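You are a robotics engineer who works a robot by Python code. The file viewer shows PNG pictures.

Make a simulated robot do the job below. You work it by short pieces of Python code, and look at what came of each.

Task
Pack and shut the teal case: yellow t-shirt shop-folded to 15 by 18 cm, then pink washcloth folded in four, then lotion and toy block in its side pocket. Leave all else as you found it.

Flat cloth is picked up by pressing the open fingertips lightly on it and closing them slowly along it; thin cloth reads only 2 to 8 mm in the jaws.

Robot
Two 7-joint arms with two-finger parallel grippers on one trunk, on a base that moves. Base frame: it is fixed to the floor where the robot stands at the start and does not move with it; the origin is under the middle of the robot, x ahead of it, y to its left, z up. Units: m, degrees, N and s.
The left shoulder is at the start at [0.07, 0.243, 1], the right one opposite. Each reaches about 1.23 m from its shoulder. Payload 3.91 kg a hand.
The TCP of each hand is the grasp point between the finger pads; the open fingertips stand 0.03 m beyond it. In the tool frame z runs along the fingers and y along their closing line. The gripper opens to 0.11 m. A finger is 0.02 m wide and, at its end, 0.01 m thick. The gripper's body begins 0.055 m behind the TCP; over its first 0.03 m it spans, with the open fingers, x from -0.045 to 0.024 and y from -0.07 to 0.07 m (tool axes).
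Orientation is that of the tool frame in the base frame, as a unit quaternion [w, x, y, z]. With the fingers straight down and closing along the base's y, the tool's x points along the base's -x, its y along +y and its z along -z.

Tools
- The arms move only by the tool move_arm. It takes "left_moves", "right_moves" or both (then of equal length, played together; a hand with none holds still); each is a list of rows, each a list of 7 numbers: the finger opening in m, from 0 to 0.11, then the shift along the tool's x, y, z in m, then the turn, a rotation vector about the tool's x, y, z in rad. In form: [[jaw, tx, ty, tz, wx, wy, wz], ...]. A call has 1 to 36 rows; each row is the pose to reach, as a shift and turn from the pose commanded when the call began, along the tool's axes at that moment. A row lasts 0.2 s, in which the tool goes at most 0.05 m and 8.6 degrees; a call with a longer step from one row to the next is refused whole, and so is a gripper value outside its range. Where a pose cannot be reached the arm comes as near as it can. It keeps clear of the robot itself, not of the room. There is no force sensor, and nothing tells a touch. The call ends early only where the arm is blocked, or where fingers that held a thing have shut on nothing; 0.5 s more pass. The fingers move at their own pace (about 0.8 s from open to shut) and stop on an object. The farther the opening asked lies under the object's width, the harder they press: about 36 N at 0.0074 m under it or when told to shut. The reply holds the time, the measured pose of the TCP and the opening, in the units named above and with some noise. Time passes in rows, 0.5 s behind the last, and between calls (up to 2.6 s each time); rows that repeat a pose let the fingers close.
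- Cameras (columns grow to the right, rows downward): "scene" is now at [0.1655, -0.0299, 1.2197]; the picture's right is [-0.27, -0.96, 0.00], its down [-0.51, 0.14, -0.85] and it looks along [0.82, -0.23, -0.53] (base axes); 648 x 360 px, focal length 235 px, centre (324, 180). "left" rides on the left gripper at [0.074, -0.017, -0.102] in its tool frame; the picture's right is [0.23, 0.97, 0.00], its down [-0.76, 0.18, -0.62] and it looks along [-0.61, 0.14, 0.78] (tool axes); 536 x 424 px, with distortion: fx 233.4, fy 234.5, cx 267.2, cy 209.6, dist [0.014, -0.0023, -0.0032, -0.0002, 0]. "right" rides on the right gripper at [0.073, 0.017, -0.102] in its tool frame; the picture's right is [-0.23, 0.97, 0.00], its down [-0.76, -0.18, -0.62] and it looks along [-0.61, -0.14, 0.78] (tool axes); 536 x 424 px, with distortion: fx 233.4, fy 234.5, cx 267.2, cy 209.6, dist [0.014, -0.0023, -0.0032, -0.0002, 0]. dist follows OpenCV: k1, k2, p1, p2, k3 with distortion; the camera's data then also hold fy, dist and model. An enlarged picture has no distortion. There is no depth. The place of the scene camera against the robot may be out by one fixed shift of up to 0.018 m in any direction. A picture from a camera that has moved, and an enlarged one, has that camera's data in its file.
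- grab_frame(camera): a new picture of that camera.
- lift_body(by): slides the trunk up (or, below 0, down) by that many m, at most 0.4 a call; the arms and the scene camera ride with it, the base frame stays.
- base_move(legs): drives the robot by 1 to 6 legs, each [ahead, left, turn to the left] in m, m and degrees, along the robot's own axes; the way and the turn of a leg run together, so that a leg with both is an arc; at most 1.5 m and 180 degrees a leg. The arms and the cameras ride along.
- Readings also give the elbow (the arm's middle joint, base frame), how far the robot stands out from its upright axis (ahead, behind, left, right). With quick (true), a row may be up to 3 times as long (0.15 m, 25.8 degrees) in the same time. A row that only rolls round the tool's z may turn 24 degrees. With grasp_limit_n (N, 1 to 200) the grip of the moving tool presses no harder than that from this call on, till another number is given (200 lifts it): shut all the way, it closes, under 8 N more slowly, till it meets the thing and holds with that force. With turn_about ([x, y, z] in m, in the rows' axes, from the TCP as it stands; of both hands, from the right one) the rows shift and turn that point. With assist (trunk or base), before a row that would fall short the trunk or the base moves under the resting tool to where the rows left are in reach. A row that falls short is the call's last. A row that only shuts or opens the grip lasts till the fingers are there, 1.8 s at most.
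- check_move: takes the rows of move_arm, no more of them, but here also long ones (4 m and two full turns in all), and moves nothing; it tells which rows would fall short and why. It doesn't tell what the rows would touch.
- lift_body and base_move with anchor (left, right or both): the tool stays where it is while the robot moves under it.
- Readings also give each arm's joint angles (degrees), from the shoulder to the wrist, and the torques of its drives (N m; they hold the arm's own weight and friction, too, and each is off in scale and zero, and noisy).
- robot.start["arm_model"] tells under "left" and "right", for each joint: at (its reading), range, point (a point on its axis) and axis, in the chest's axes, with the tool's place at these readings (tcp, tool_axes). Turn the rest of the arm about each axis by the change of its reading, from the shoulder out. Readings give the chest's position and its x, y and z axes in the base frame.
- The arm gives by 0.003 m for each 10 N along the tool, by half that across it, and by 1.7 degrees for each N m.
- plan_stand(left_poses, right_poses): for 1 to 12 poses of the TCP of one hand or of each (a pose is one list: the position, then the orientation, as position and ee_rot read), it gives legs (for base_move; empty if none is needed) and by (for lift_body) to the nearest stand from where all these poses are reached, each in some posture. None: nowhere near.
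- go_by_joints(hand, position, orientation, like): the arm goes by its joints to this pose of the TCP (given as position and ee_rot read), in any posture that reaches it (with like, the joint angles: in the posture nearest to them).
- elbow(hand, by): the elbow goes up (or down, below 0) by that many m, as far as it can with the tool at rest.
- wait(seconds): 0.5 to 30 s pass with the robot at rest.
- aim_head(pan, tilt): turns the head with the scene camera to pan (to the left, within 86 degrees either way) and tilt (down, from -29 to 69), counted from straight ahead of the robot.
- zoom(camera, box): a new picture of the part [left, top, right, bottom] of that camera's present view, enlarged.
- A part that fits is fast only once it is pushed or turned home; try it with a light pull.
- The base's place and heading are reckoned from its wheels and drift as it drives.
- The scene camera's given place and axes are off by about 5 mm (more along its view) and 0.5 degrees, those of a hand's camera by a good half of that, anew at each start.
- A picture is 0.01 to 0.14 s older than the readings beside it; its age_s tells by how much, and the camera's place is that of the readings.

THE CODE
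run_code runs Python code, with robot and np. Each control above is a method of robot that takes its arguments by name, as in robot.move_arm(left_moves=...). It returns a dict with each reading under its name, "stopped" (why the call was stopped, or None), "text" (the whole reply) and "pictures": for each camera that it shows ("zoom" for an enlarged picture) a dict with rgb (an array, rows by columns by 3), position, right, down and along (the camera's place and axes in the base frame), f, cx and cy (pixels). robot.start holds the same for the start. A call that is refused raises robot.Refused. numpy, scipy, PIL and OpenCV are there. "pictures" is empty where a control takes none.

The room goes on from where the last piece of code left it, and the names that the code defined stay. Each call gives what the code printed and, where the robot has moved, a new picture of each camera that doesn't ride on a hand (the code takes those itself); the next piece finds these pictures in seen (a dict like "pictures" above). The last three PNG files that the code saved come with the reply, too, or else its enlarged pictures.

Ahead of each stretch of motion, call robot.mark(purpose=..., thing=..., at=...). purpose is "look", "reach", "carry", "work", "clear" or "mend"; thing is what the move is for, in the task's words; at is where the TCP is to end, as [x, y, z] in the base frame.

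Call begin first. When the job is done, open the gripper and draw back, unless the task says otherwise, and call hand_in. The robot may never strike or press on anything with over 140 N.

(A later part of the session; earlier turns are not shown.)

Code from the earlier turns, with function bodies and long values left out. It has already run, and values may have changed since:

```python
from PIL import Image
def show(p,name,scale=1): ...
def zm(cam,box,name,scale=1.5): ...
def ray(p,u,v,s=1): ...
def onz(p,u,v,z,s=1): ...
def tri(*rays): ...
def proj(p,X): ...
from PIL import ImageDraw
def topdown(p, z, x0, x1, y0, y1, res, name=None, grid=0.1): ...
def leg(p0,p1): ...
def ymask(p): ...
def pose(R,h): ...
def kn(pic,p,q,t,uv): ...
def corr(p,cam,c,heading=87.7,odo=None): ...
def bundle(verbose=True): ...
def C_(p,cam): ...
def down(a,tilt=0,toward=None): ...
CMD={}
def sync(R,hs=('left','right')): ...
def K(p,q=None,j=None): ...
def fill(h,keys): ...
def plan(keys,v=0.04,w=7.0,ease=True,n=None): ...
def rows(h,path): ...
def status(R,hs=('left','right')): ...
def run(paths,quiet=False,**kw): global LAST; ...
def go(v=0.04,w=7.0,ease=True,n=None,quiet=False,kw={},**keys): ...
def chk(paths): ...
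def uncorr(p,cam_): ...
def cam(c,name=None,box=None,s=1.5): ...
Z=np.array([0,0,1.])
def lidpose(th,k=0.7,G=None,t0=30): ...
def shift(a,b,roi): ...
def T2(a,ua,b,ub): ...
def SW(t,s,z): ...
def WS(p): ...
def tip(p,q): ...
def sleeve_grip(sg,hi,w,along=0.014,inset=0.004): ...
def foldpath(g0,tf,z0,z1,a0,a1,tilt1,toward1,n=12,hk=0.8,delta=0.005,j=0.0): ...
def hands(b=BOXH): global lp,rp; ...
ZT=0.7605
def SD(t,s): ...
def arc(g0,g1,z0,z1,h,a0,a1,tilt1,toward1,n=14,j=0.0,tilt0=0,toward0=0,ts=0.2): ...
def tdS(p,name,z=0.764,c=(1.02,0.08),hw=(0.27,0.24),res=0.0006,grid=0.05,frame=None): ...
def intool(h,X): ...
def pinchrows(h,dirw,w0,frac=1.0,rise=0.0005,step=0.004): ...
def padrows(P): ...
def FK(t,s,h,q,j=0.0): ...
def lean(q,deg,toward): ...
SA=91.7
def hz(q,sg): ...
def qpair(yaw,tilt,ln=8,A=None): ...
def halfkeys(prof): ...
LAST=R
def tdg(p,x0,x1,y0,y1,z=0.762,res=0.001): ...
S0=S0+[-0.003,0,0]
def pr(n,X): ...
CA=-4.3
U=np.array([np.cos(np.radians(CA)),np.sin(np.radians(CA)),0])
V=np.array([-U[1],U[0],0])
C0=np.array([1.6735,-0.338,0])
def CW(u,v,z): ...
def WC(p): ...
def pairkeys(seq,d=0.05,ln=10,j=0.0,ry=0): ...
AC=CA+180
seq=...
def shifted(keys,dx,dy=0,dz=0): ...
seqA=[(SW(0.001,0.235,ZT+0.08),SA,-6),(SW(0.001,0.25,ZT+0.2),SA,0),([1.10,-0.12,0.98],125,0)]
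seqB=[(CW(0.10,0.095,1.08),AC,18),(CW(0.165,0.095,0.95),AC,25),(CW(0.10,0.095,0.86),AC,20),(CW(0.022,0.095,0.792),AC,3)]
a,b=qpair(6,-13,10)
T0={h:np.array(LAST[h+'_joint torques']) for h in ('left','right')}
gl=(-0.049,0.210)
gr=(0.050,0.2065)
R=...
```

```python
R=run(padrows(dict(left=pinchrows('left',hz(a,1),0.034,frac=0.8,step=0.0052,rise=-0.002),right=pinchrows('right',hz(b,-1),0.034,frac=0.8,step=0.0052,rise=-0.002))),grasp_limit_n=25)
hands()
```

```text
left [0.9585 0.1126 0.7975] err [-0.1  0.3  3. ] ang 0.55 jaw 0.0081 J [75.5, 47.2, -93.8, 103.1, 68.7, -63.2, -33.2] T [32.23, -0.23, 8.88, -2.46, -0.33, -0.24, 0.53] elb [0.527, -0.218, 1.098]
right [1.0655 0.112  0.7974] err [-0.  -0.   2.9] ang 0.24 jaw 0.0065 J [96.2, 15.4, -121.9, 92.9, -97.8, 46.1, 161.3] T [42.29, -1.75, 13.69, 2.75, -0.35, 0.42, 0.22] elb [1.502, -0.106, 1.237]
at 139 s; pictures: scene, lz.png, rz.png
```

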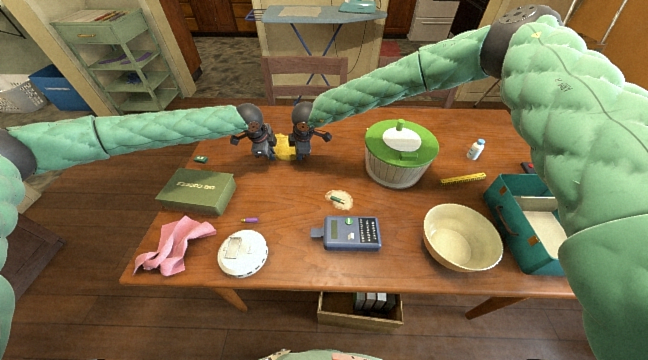

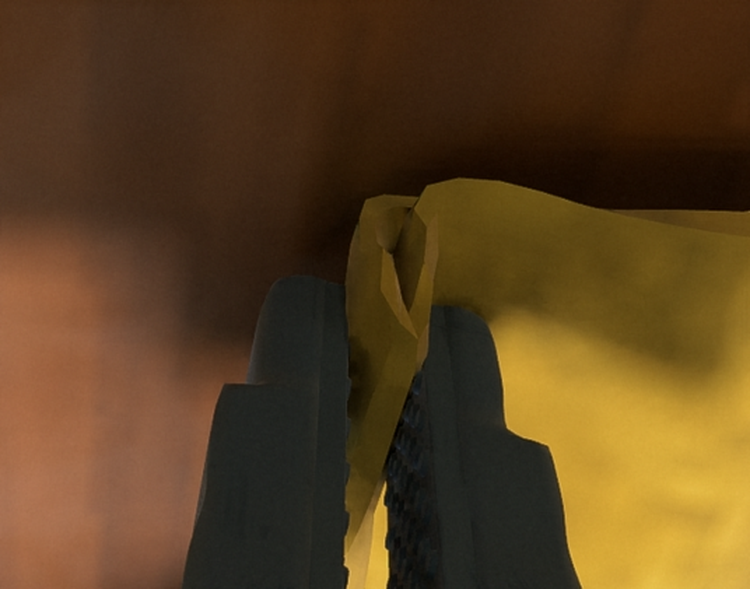

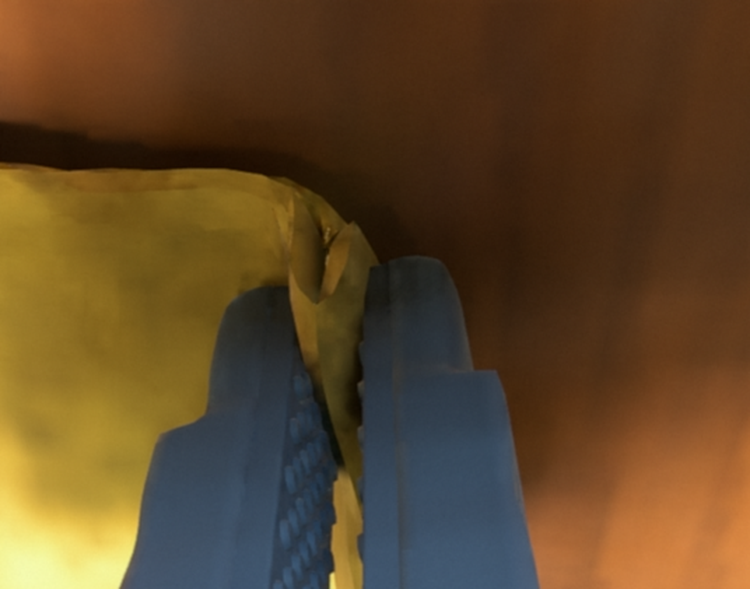

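```python
print([WS(CMD[h][0]+CMD[h][1].apply([0,0,.03])) for h in CMD])
robot.mark(purpose='carry',thing='yellow t-shirt',at=CW(0.022,0.145,0.82).tolist())
R=run(plan(pairkeys([(SW(0.0005,0.224,ZT+0.03),SA,-11,0.0485),(SW(0.0005,0.245,ZT+0.10),SA,-5),(SW(0.0005,0.25,ZT+0.20),SA,0)],d=0.0495,ry=4),v=0.02))
s18=cam('scene','s.png',[220,60,360,180]);lf=cam('left','l.png');rf=cam('right','r.png')
```

```text
[array([-0.0477,  0.2219]), array([0.0487, 0.2184])]
left [0.9578 0.1472 0.9906] err [1.5 0.2 0.6] ang 0.39 jaw 0.007 J [86.7, 44.8, -86.6, 96.9, 92.7, -82.6, -38.9] T [38.77, -3.58, 13.46, -3.91, 0.06, -0.21, 0.56] elb [0.545, -0.191, 1.179]
right [1.0659 0.1506 0.9904] err [0.2 0.4 0.4] ang 0.11 jaw 0.0065 J [103.2, 17.1, -110.4, 85.6, -70.9, 65.8, 145.0] T [47.79, -1.85, 17.6, 1.01, -0.12, 0.31, 0.25] elb [1.514, -0.119, 1.308]
at 142 s; pictures: scene, s.png, l.png, r.png
```

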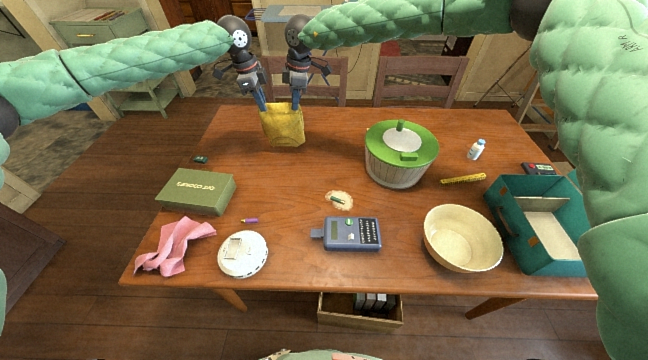

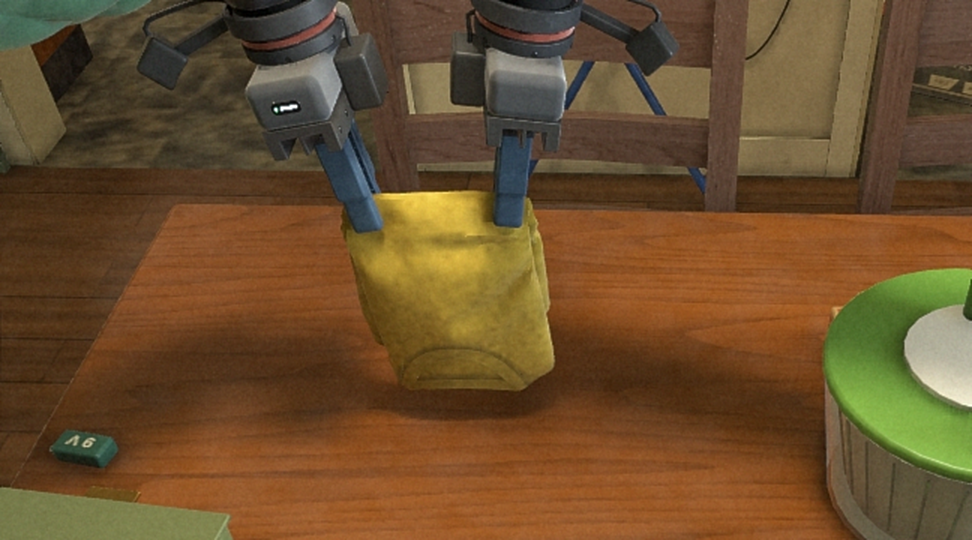

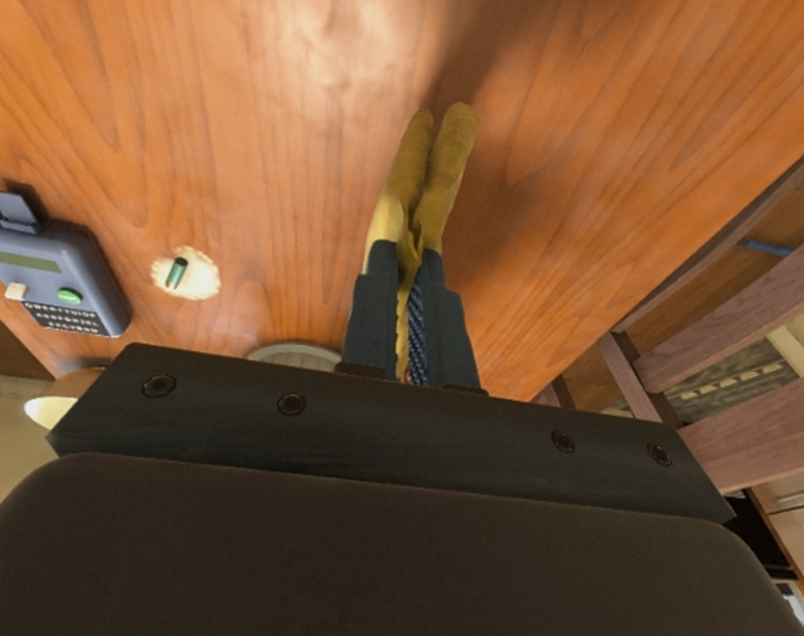

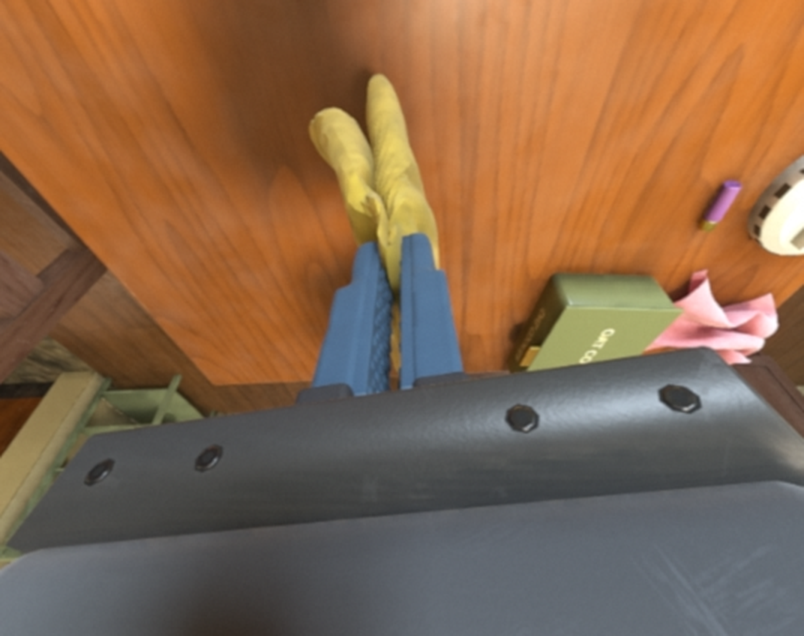

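```python
def onplane(p,u,v,P0,n,s=1.5):
    o,d=ray(p,u,v,s);return o+d*((P0-o)@n)/(d@n)
for uv in ((460,389),(520,390),(553,368),(430,191)):pr(str(uv),onplane(s18,*uv,SW(0,0.243,0),SD(0,1)))
R=run(plan(pairkeys([([1.05,0.03,0.975],105,0),([1.13,-0.14,0.975],130,0)],d=0.0495,ry=4),v=0.035,w=5))
R=robot.lift_body(by=0.17);print(R['stopped'])
R=robot.base_move(legs=[[-0.015,-0.35,0]]);LAST=R;print(R['stopped'],R['robot x, y, heading']);sync(R);status(R);HEAD=R['robot x, y, heading'][2]
R=robot.aim_head(pan=-38,tilt=55);LAST=R
```

```text
(460, 389) [-0.0028  0.243 ] 0.0431
(520, 390) [0.0471 0.243 ] 0.039
(553, 368) [0.0762 0.243 ] 0.0613
(430, 191) [-0.0008  0.243 ] 0.2269
left [ 1.0888 -0.1752  1.0036] err [ 0.7 -0.  -0.9] ang 0.24 jaw 0.007 J [88.2, 42.2, -88.7, 138.1, 81.2, -84.5, 43.9] T [29.52, -3.29, 9.97, -3.98, 0.08, -0.2, 0.64] elb [0.564, -0.176, 1.187]
right [ 1.1737 -0.1047  1.0039] err [ 1.8  0.1 -0.6] ang 0.46 jaw 0.0062 J [108.0, 35.5, -110.4, 123.2, -75.5, 67.2, 125.7] T [36.73, -5.13, 16.52, 2.59, -0.2, 0.44, 0.15] elb [1.671, -0.199, 1.33]
None
None [1.4744, -0.7173, 87.9]
left [ 1.4355 -0.2018  1.1738] err [0. 0. 0.] ang 0.0 jaw 0.007 J [88.5, 42.2, -88.9, 138.3, 81.4, -84.3, 44.1] T [30.59, -4.29, 9.2, -4.05, -0.02, -0.38, 0.59] elb [0.913, -0.201, 1.359]
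right [ 1.5209 -0.1317  1.1743] err [0. 0. 0.] ang 0.0 jaw 0.0062 J [108.4, 35.6, -110.7, 123.4, -75.2, 67.0, 125.4] T [37.33, -4.45, 16.26, 2.93, -0.27, 0.34, 0.18] elb [2.0201, -0.228, 1.502]
at 152 s; pictures: scene
```

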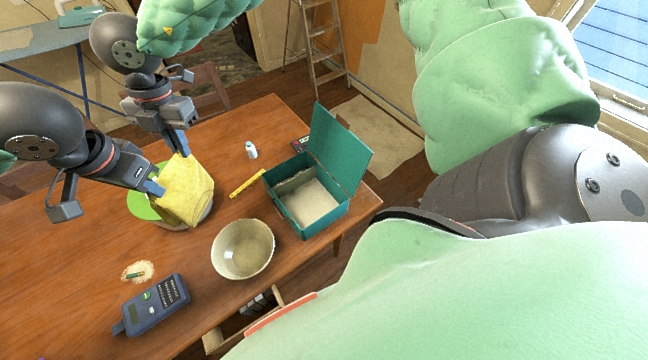

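```python
sc=cam('scene','s.png',[225,135,395,245])
def drawcase(p,name,s=1.5,extra=()):
    I=Image.fromarray(p['rgb'].astype(np.uint8)).resize((int(p['rgb'].shape[1]*s),int(p['rgb'].shape[0]*s)),Image.LANCZOS);d=ImageDraw.Draw(I)
    def poly(pts,col):
        pts=np.concatenate([np.linspace(a,b,12) for a,b in zip(pts,pts[1:])])
        uv=(proj(p,pts)+.5)*s-.5;d.line([tuple(x) for x in uv],fill=col,width=1)
    poly([CW(u,v,0.8635) for u,v in ((-.009,-.008),(.1895,-.008),(.1895,.259),(-.009,.259),(-.009,-.008))],(255,0,0))
    poly([CW(-.004,.1945,.833),CW(.1845,.1945,.833)],(255,0,255))
    for e in extra:poly(e,(255,255,0))
    I.save(name)
drawcase(sc,'s.png')
```

```text
at 152 s; pictures: s.png
```

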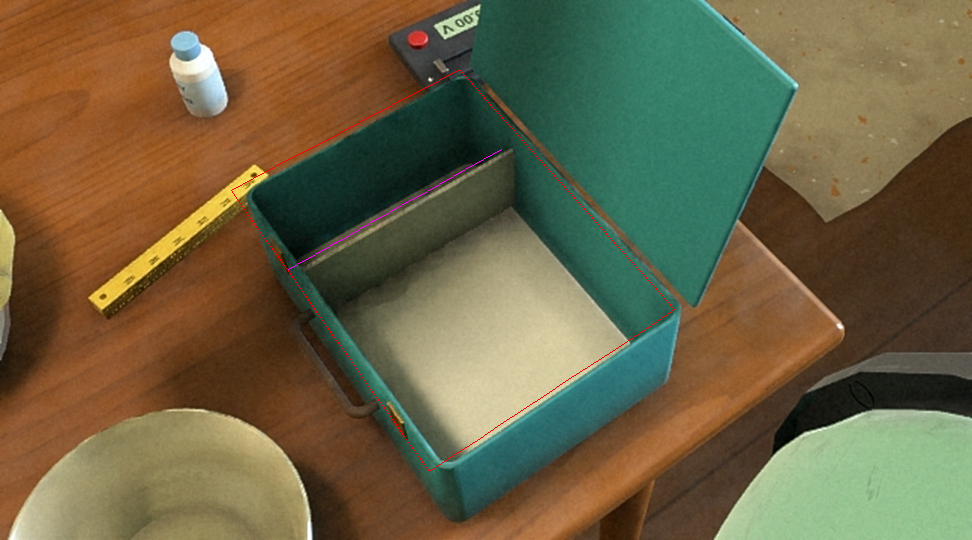

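```python
P=plan(pairkeys([([1.62,-0.21,1.12],155,8),(CW(0.115,0.095,1.05),AC,20)],d=0.0495,ry=4),v=0.03,w=4.5)
r_=chk(P);assert 'every row' in r_['text']
R=run(P)
lf=cam('left');rf=cam('right');drawcase(lf,'l.png');drawcase(rf,'r.png')
```

```text
15 rows: every row is in reach
left [ 1.7836 -0.3062  1.0771] err [ 2.5 -0.5 -0.7] ang 0.22 jaw 0.007 J [73.9, 2.4, -92.4, 121.6, 56.2, -82.7, 114.5] T [31.49, -8.29, 11.45, 2.07, -0.37, 0.12, 0.69] elb [1.267, -0.12, 1.218]
right [ 1.7926 -0.1964  1.0773] err [ 3.3  0.2 -0.5] ang 0.14 jaw 0.0062 J [108.7, 54.3, -126.5, 131.1, -91.1, 88.8, 73.5] T [29.37, -10.22, 14.9, 5.95, -0.25, 0.76, 0.19] elb [2.151, -0.345, 1.458]
at 156 s; pictures: scene, l.png, r.png
```

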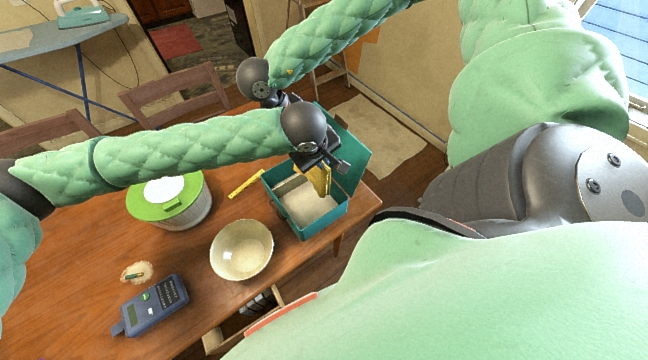

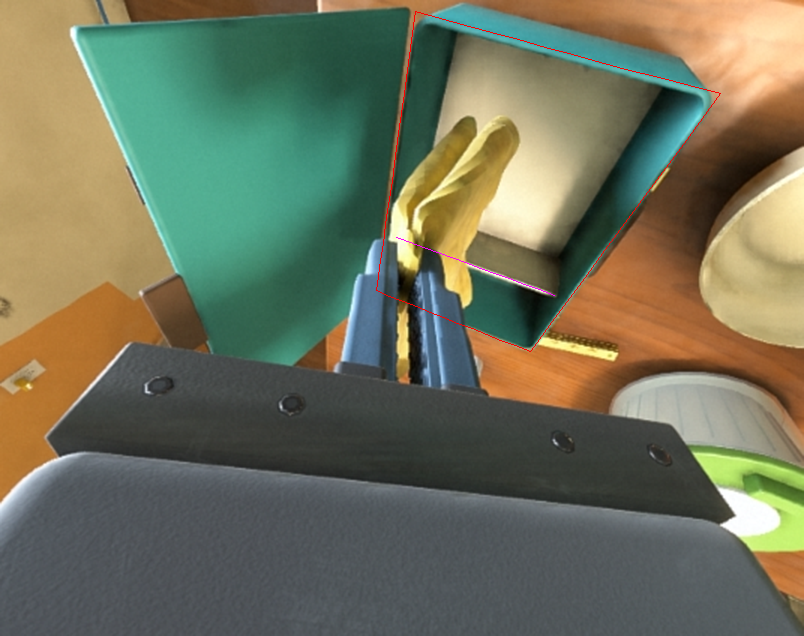

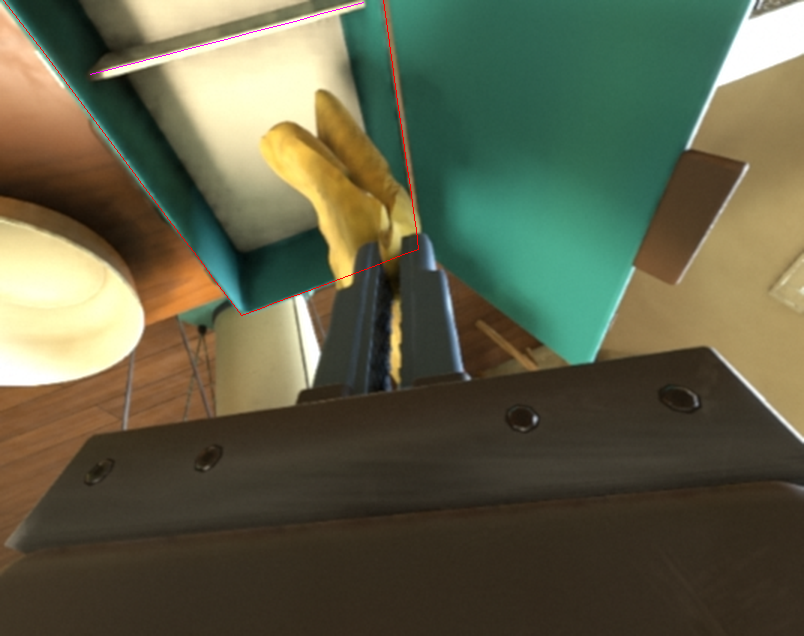

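```python
print('collar',WC(onz(lf,468,118,0.90,1.5)),WC(onz(rf,322,91,0.91,1.5)),'hem',WC(onz(lf,505,118,0.915,1.5)),WC(onz(rf,275,128,0.915,1.5)))
sync(LAST)
lay=[(CW(0.145,0.095,0.932),AC,28),(CW(0.138,0.095,0.905),AC,28),(CW(0.122,0.095,0.880),AC,27),(CW(0.095,0.095,0.853),AC,24),(CW(0.062,0.095,0.822),AC,16),(CW(0.034,0.095,0.80),AC,5)]
r_=chk(plan(pairkeys([(CW(0.138,0.095,0.99),AC,26)]+lay,d=0.0495,ry=2),v=0.015));assert 'every row' in r_['text']
R=run(plan(pairkeys([(CW(0.138,0.095,0.99),AC,26)]+lay[:1],d=0.0495,ry=2),v=0.018))
lf=cam('left');rf=cam('right');drawcase(lf,'l.png');drawcase(rf,'r.png');sc=cam('scene','s.png',[245,135,385,235])
```

```text
collar [0.1301 0.0322 0.9   ] [0.1271 0.1705 0.91  ] hem [0.1056 0.0214 0.915 ] [0.0926 0.1605 0.915 ]
21 rows: every row is in reach
left [ 1.8066 -0.307   0.9576] err [-0.7  0.7 -0.5] ang 0.37 jaw 0.007 J [64.2, 4.1, -99.2, 116.2, 41.2, -70.6, 115.6] T [30.04, -10.44, 10.81, 6.17, -0.22, 0.4, 0.63] elb [1.249, -0.154, 1.127]
right [ 1.8141 -0.1984  0.958 ] err [-1.4  0.1 -0.1] ang 0.23 jaw 0.0062 J [93.7, 52.0, -125.5, 125.4, -103.9, 91.9, 78.8] T [31.31, -3.16, 13.79, 9.05, -0.33, 0.84, 0.23] elb [2.138, -0.316, 1.37]
at 159 s; pictures: scene, l.png, r.png, s.png
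```

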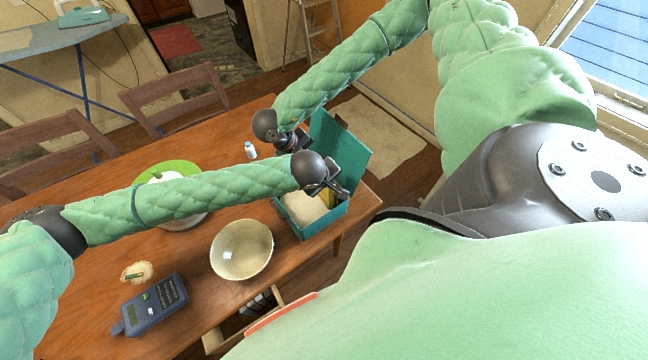

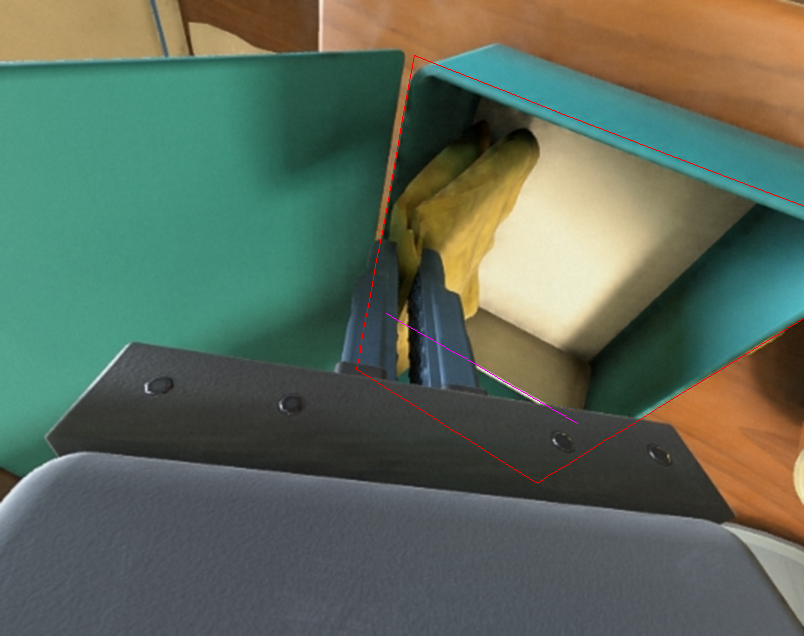

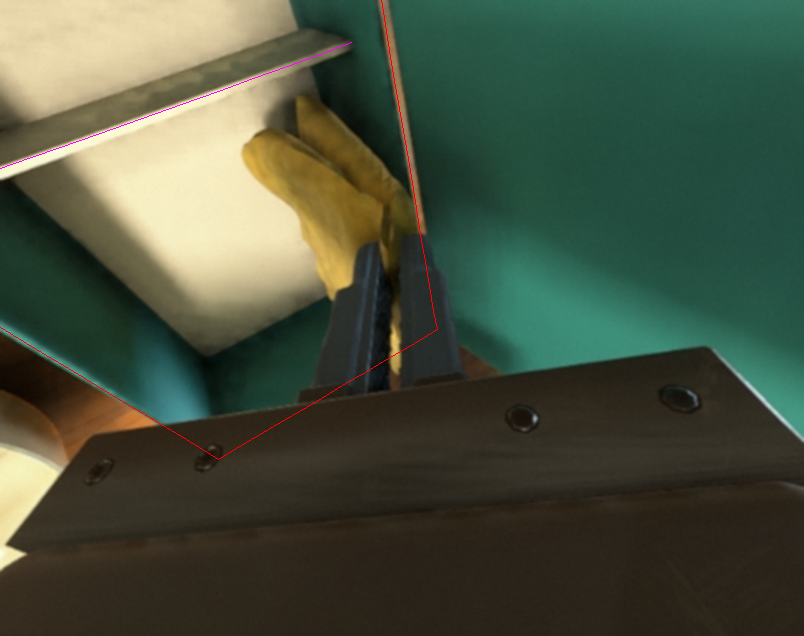

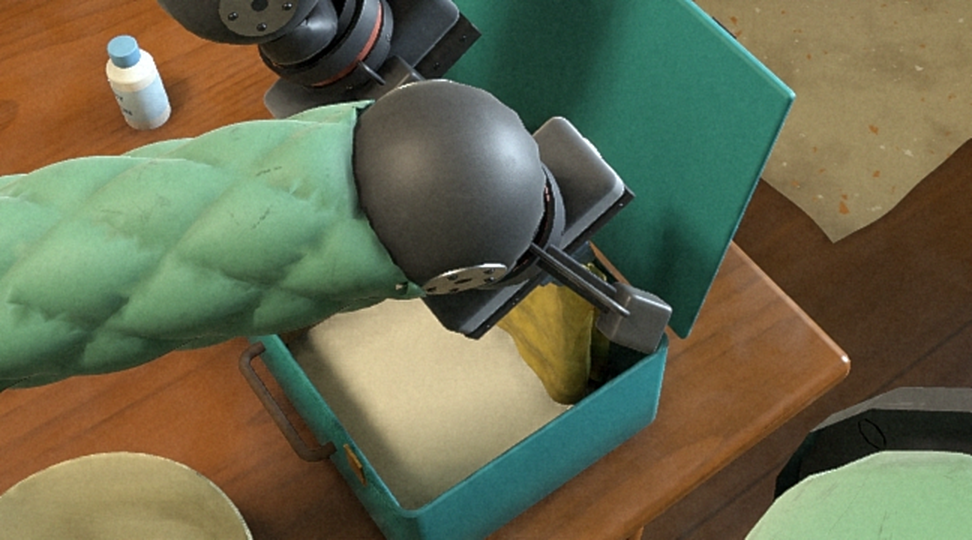

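```python
print('collar',WC(onz(lf,482,122,0.782,1.5)),WC(onz(rf,300,96,0.792,1.5)),'hem',WC(onz(lf,525,130,0.797,1.5)),WC(onz(rf,255,138,0.797,1.5)))
lay=[(CW(0.146,0.095,0.912),AC,28),(CW(0.136,0.095,0.893),AC,28),(CW(0.118,0.095,0.874),AC,27),(CW(0.095,0.095,0.853),AC,24)]
R=run(plan(pairkeys(lay,d=0.0495,ry=2),v=0.011))
lf=cam('left','l.png');rf=cam('right','r.png');sc=cam('scene','s.png',[245,135,385,235])
```

```text
collar [0.1699 0.0316 0.782 ] [0.1604 0.1714 0.792 ] hem [0.1388 0.0219 0.797 ] [0.1248 0.1612 0.797 ]
left [ 1.7591 -0.3039  0.8802] err [-0.2  0.1  0.2] ang 0.36 jaw 0.007 J [61.4, 8.1, -104.2, 115.2, 37.5, -68.7, 114.0] T [28.28, -9.11, 9.62, 7.48, -0.22, -0.01, 0.68] elb [1.21, -0.168, 1.102]
right [ 1.7662 -0.1954  0.8794] err [-1.3 -0.5 -0.6] ang 0.41 jaw 0.0062 J [86.1, 46.1, -124.8, 120.3, -106.7, 84.9, 81.4] T [33.19, -0.31, 13.64, 9.83, -0.21, 0.78, 0.21] elb [2.1, -0.277, 1.32]
at 162 s; pictures: scene, l.png, r.png, s.png
```

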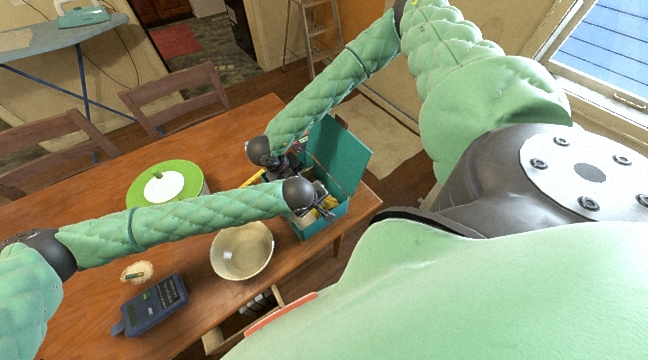

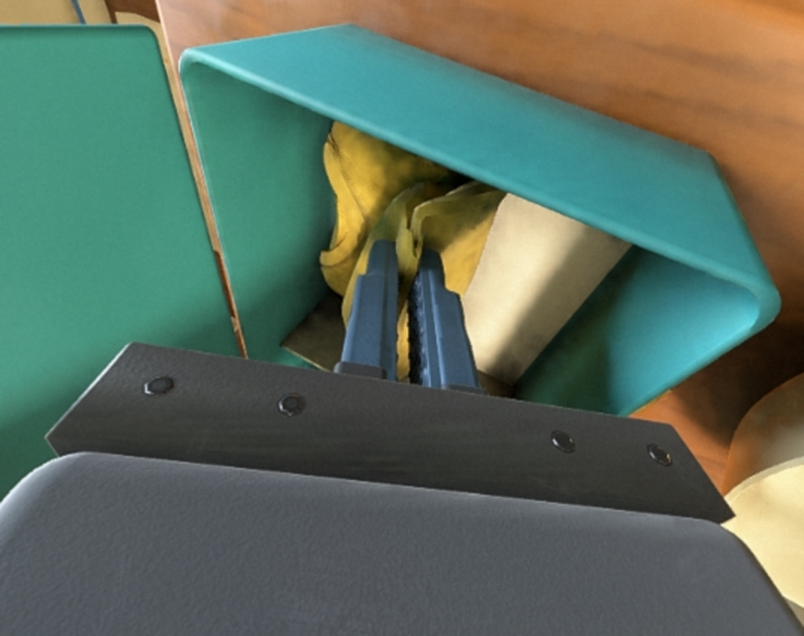

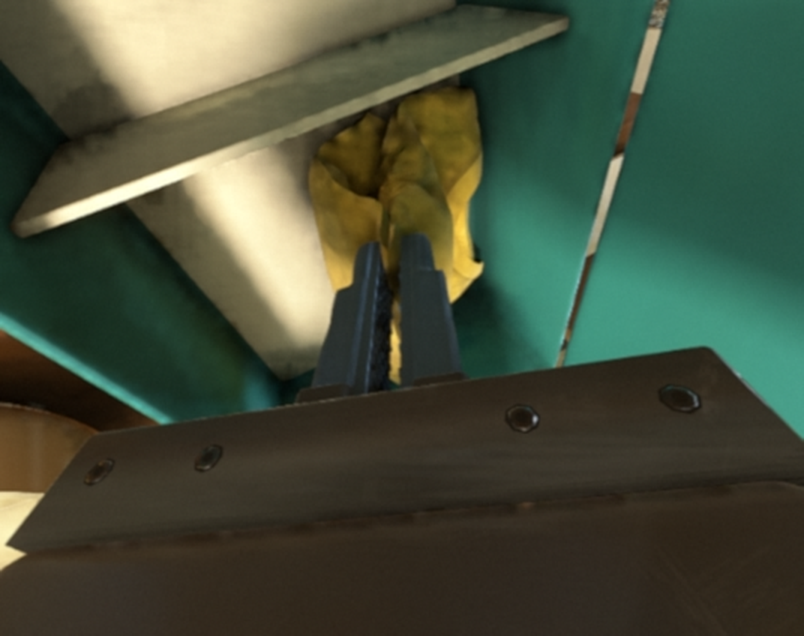

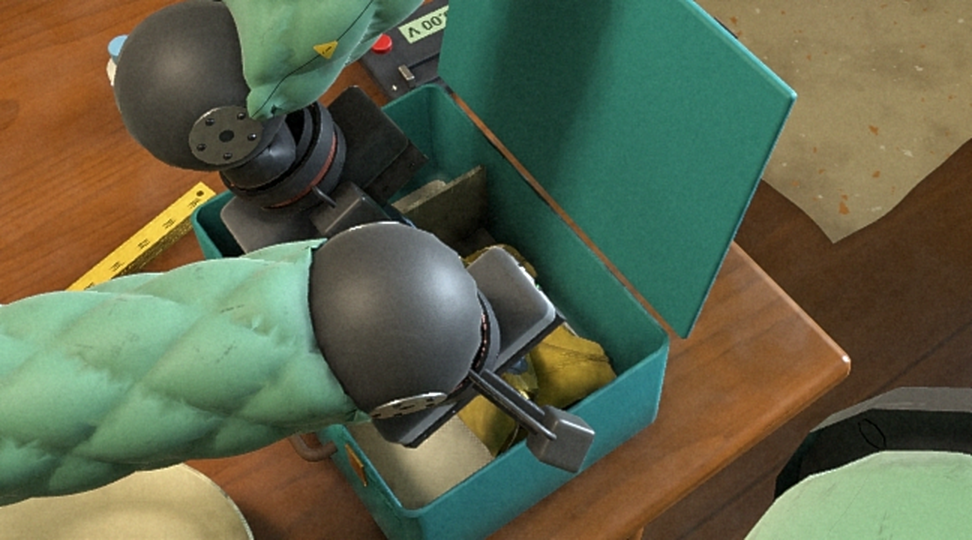

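```python
rp=cam('right','rz.png',[180,40,360,200],1.7)
lp=cam('left','lz.png',[190,60,370,220],1.7)
for uv in ((380,115),(350,128),(320,148),(310,170),(345,187),(380,200),(400,100),(470,88),(385,160)):print(uv,WC(onplane(rf,*uv,CW(0,0.168,0),V)))
for uv in ((505,193),(470,182),(420,205),(415,185),(455,172),(335,125)):print('L',uv,WC(onplane(lf,*uv,CW(0,0.025,0),V)))
```

```text
(380, 115) [0.1254 0.168  0.7765]
(350, 128) [0.1082 0.168  0.7781]
(320, 148) [0.0894 0.168  0.7874]
(310, 170) [0.0793 0.168  0.8052]
(345, 187) [0.0866 0.168  0.8305]
(380, 200) [0.0937 0.168  0.8488]
(400, 100) [0.1411 0.168  0.7674]
(470, 88) [0.172  0.168  0.7863]
(385, 160) [0.1075 0.168  0.8225]
L (505, 193) [0.0712 0.025  0.7998]
L (470, 182) [0.088  0.025  0.8033]
L (420, 205) [0.0985 0.025  0.8391]
L (415, 185) [0.1067 0.025  0.826 ]
L (455, 172) [0.097  0.025  0.7998]
L (335, 125) [0.1619 0.025  0.8039]
at 162 s; pictures: rz.png, lz.png
```

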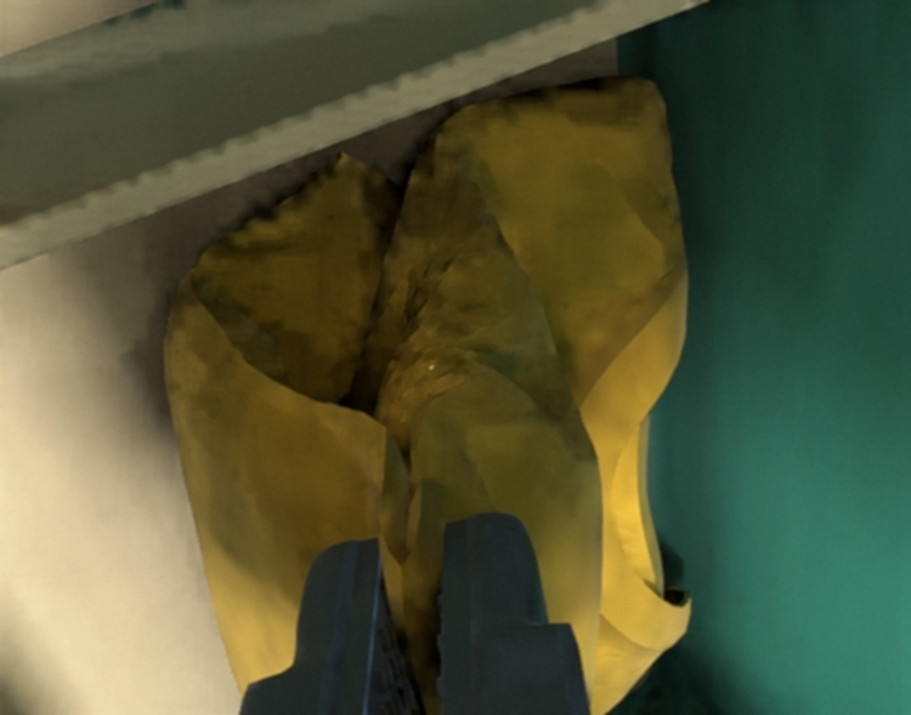

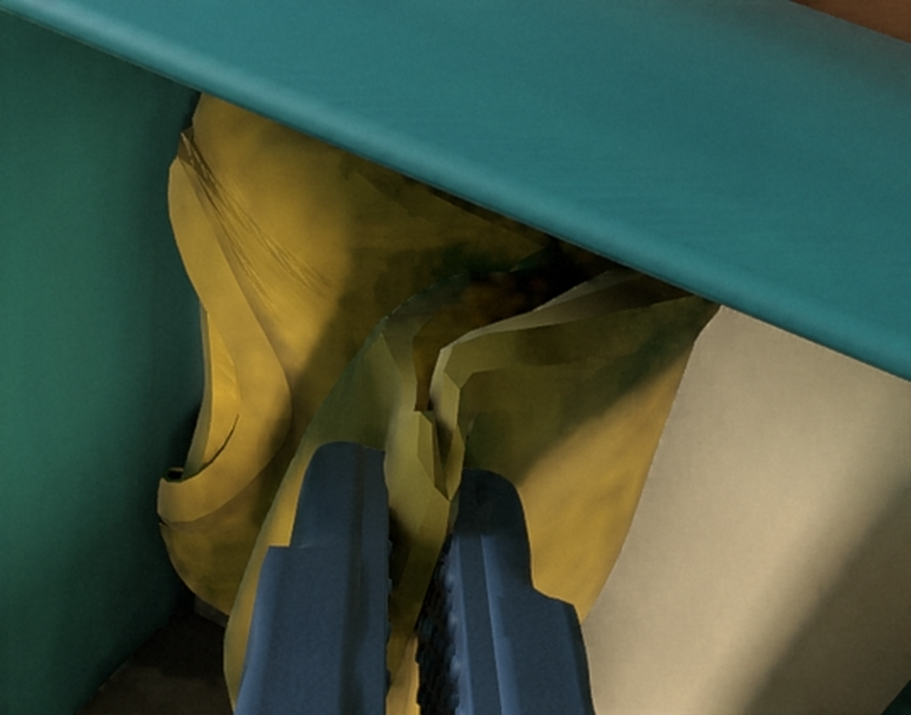

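```python
R=robot.elbow(hand='right',by=0.07);LAST=R;status(R)
lay=[(CW(0.063,0.095,0.826),AC,16),(CW(0.036,0.095,0.803),AC,5)]
R=run(plan(pairkeys(lay,d=0.0495,ry=2),v=0.011))
lf=cam('left','l.png');rf=cam('right','r.png');sc=cam('scene','s.png',[245,135,385,235])
```

```text
left [ 1.7593 -0.3041  0.8803] err [ 0.  -0.1  0.3] ang 0.27 jaw 0.007 J [61.4, 8.1, -104.2, 115.3, 37.5, -68.7, 114.0] T [28.92, -9.6, 9.55, 6.95, -0.39, 0.25, 0.67] elb [1.21, -0.168, 1.102]
right [ 1.7662 -0.1956  0.8799] err [-1.3 -0.7 -0.1] ang 0.41 jaw 0.0062 J [95.6, 40.0, -137.4, 120.4, -102.2, 75.2, 84.0] T [34.76, -3.67, 12.54, 8.32, -0.11, 0.9, 0.21] elb [2.061, -0.239, 1.384]
left [ 1.7097 -0.3003  0.8321] err [-0.2  0.  -0.3] ang 0.36 jaw 0.007 J [63.8, 5.9, -109.5, 112.0, 45.4, -80.1, 111.5] T [29.62, -10.09, 9.66, 6.29, -0.09, -0.38, 0.57] elb [1.2301, -0.158, 1.119]
right [ 1.7166 -0.1917  0.8325] err [-1.5 -0.5  0.1] ang 0.08 jaw 0.0062 J [81.2, 47.1, -122.4, 118.1, -107.0, 66.6, 76.2] T [32.42, 1.23, 13.72, 10.88, -0.27, 0.31, 0.15] elb [2.106, -0.288, 1.29]
at 165 s; pictures: scene, l.png, r.png, s.png
```

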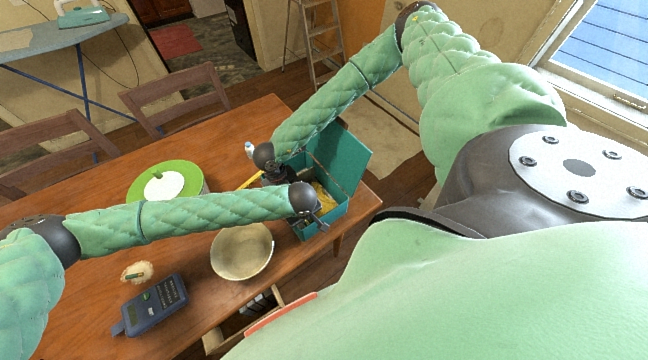

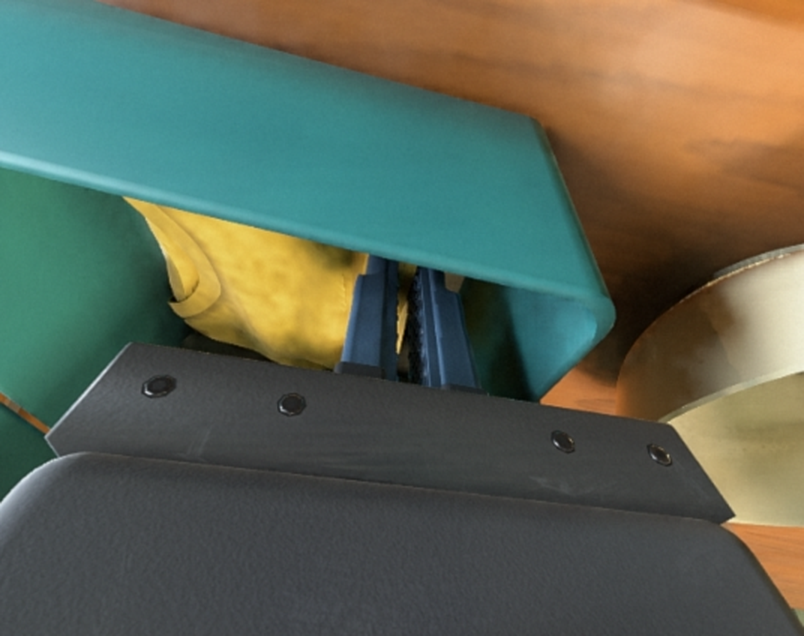

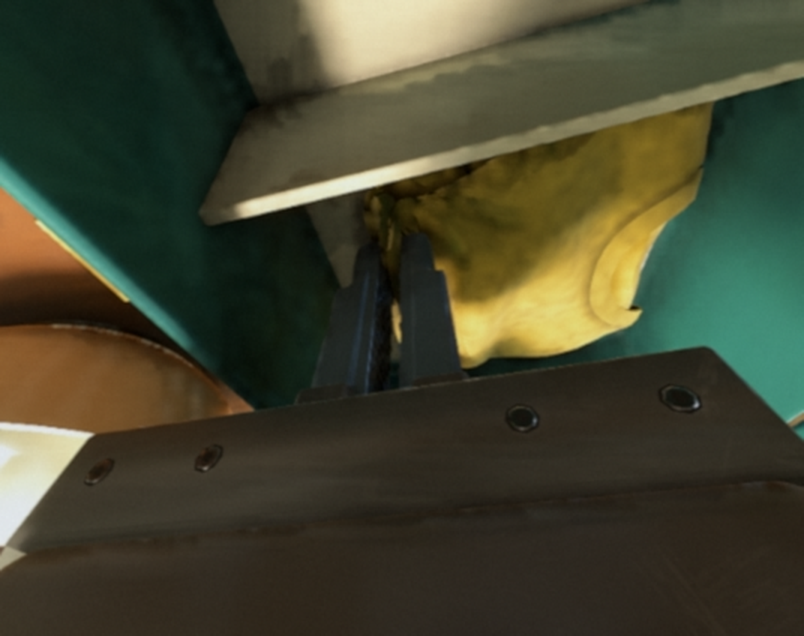

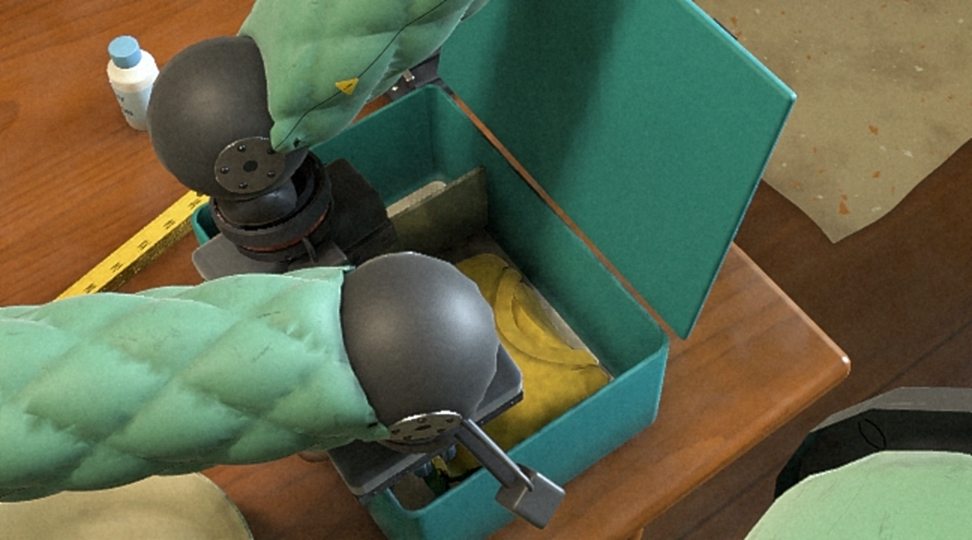

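```python
robot.mark(purpose='clear',thing='yellow t-shirt',at=CW(0.04,0.145,0.98).tolist())
rel={}
for h in ('left','right'):
    p,q,_=CMD[h]
    rel[h]=[(p+U*0.002,q,0.018),(p+U*0.003,q,0.026),(p+U*0.003+Z*0.006,q,0.026),(p+U*0.002+Z*0.02,q,0.026),(p+Z*0.045,q,0.026),(p+Z*0.08,q,0.026),(p+Z*0.12-U*0.005,q,0.026),(p+Z*0.145-U*0.012,q,0.026),(p+Z*0.155-U*0.015,q,0.026)]
R=run(rel)
lf=cam('left','l.png');rf=cam('right','r.png');sc=cam('scene','s.png',[265,155,365,235])
```

```text
left [ 1.6948 -0.2995  0.987 ] err [-0.1 -0.3 -0.4] ang 0.12 jaw 0.0259 J [72.4, 7.1, -100.6, 122.8, 56.8, -89.2, 114.1] T [31.18, -7.19, 10.77, 3.5, -0.34, -0.27, 0.48] elb [1.222, -0.124, 1.199]
right [ 1.7022 -0.1909  0.9877] err [-0.9 -0.8  0.3] ang 0.25 jaw 0.0262 J [92.1, 50.7, -117.0, 127.7, -96.1, 75.9, 77.2] T [31.36, -3.48, 14.59, 8.49, -0.07, 0.57, 0.27] elb [2.128, -0.304, 1.366]
at 168 s; pictures: scene, l.png, r.png, s.png
```

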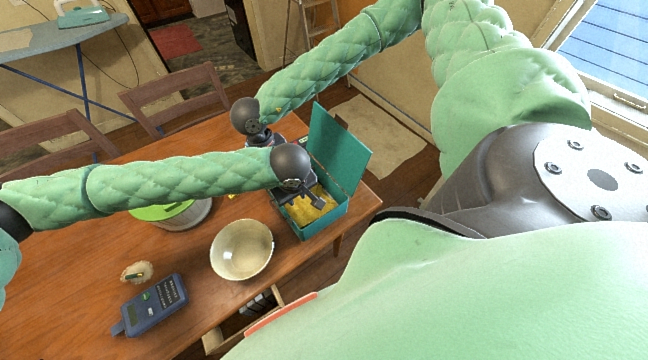

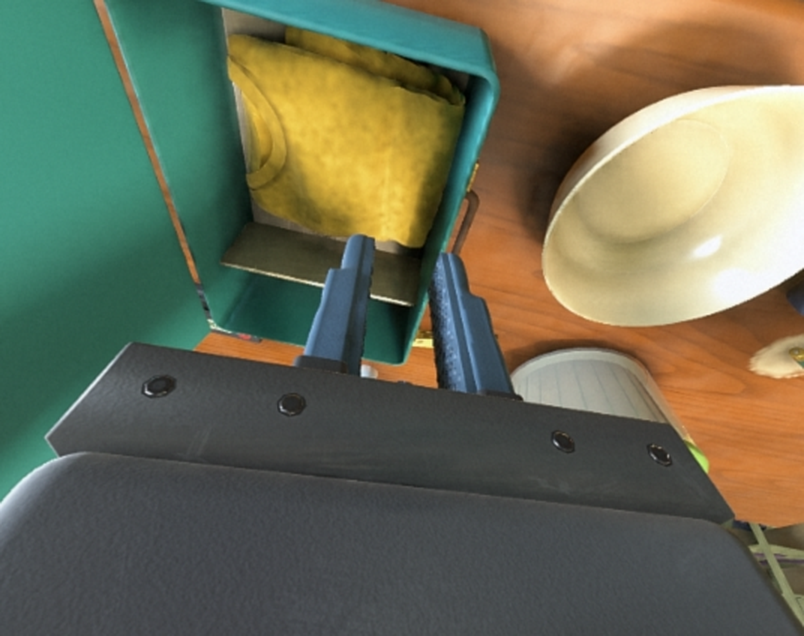

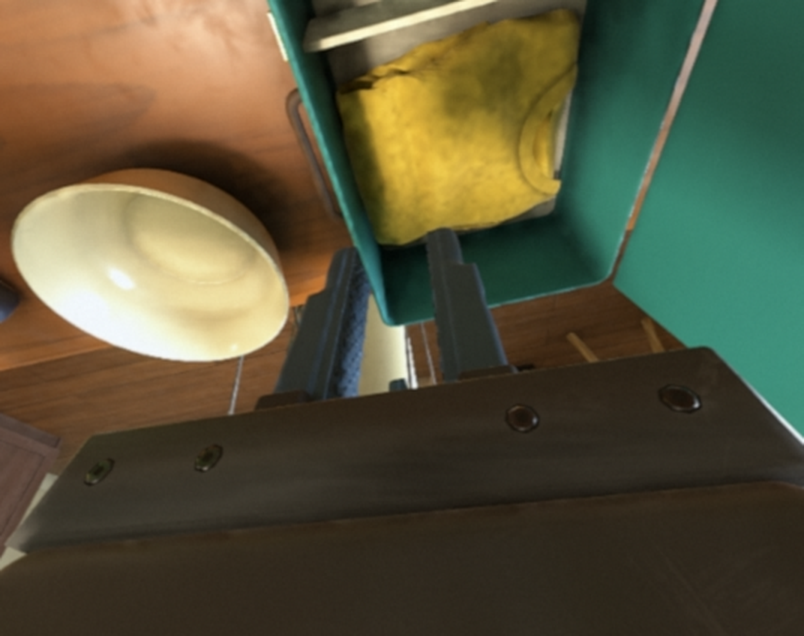

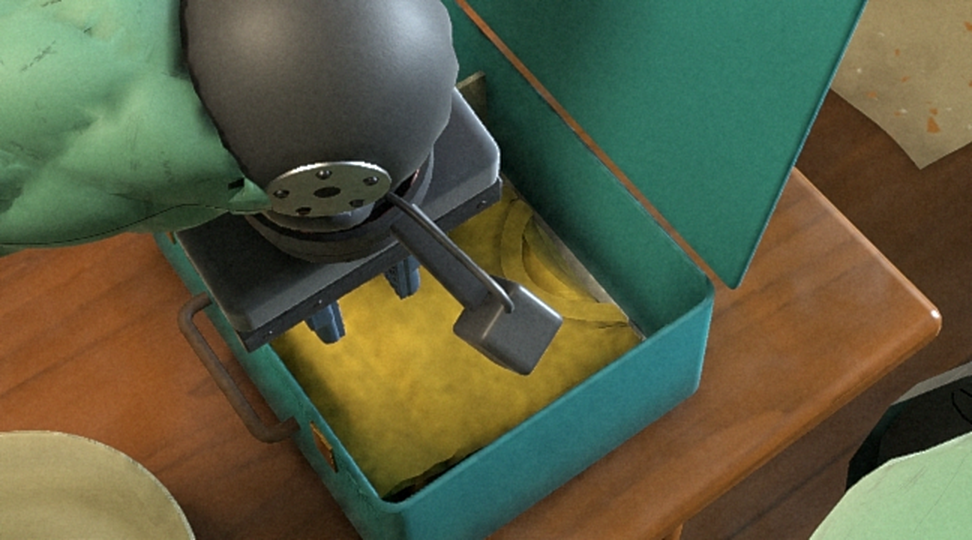

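```python
def tdC(p,z,res=0.0005):
    global S0,SA
    o=(S0,SA);S0=C0;SA=CA+90
    im=tdS(p,'tmp.png',z=z,frame=(-0.03,0.21,-0.03,0.27),res=res,grid=0.025);S0,SA=o
    return Image.open('tmp.png').copy()
def side(ims,name):
    I=Image.new('RGB',(sum(i.width for i in ims),max(i.height for i in ims)));x=0
    for i in ims:I.paste(i,(x,0));x+=i.width
    I.save(name)
lp=cam('left',None,[120,0,340,200]);rp=cam('right',None,[200,0,420,200])
side([tdC(lp,0.777),tdC(rp,0.777)],'t1.png')
for n,a,b in (('neck',(287,150),(519,150)),('colfar',(247,175),(577,68))):print(n,T2(lf,a,rf,b))
```

```text
neck (array([ 1.8078, -0.2565,  0.7953]), [0.0007, 0.0007])
colfar (array([ 1.8559, -0.2186,  0.7783]), [0.0009, 0.0009])
at 168 s; pictures: tmp.png, t1.png
```

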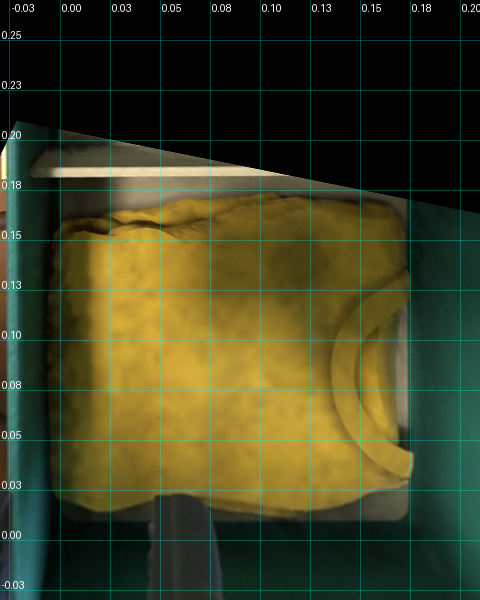

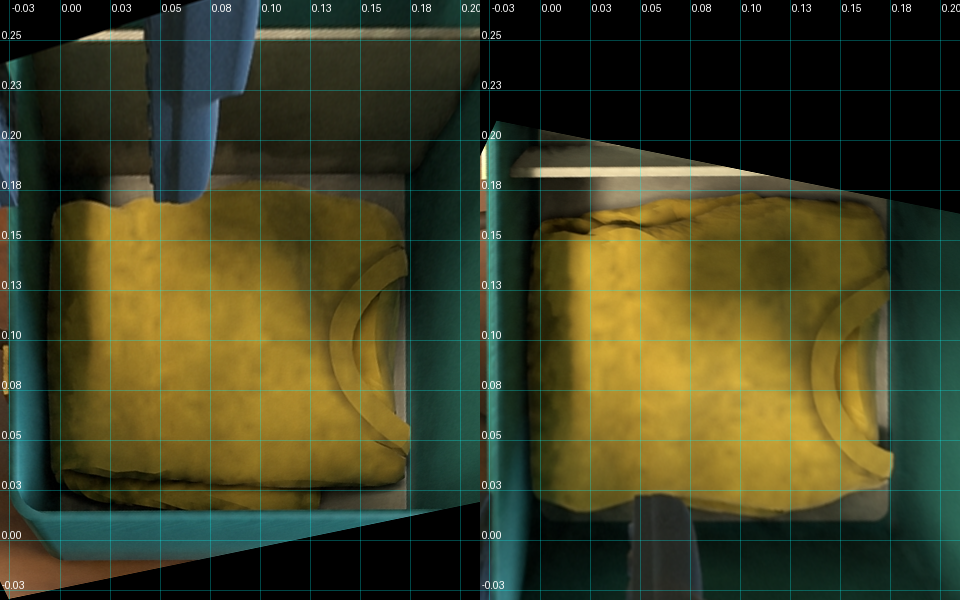

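```python
robot.mark(purpose='reach',thing='pink washcloth',at=[0.72,-0.27,1.0])
P=plan(dict(left=[K([1.55,-0.31,1.04],down(88),0.03),K([1.20,-0.29,1.02],down(88),0.03)],right=[K([1.68,-0.15,1.06],down(-125),0.03),K([1.60,-0.13,1.08],down(-170),0.03)]),v=0.045)
r_=chk(P);assert 'every row' in r_['text']
R=run(P)
R=robot.base_move(legs=[[0.0,0.47,0]]);LAST=R;print(R['stopped'],R['robot x, y, heading']);sync(R);status(R);HEAD=R['robot x, y, heading'][2]
R=robot.aim_head(pan=12,tilt=56);LAST=R
lf=cam('left','l.png')
```

```text
15 rows: left hand would fall short: row 11, 12, 13, 14, 15 (row 11: joint 4 at its end (1 is at the shoulder); short by 0.044 m and 0.0 degrees; the last pose is in reach with the trunk moved by 0.05 m; with assist the robot looks for a place from which the rows are in reach)
Traceback (most recent call last):
  File "code85", line 3, in <module>
    r_=chk(P);assert 'every row' in r_['text']
                     ^^^^^^^^^^^^^^^^^^^^^^^^^
AssertionError
at 168 s; pictures: scene
```

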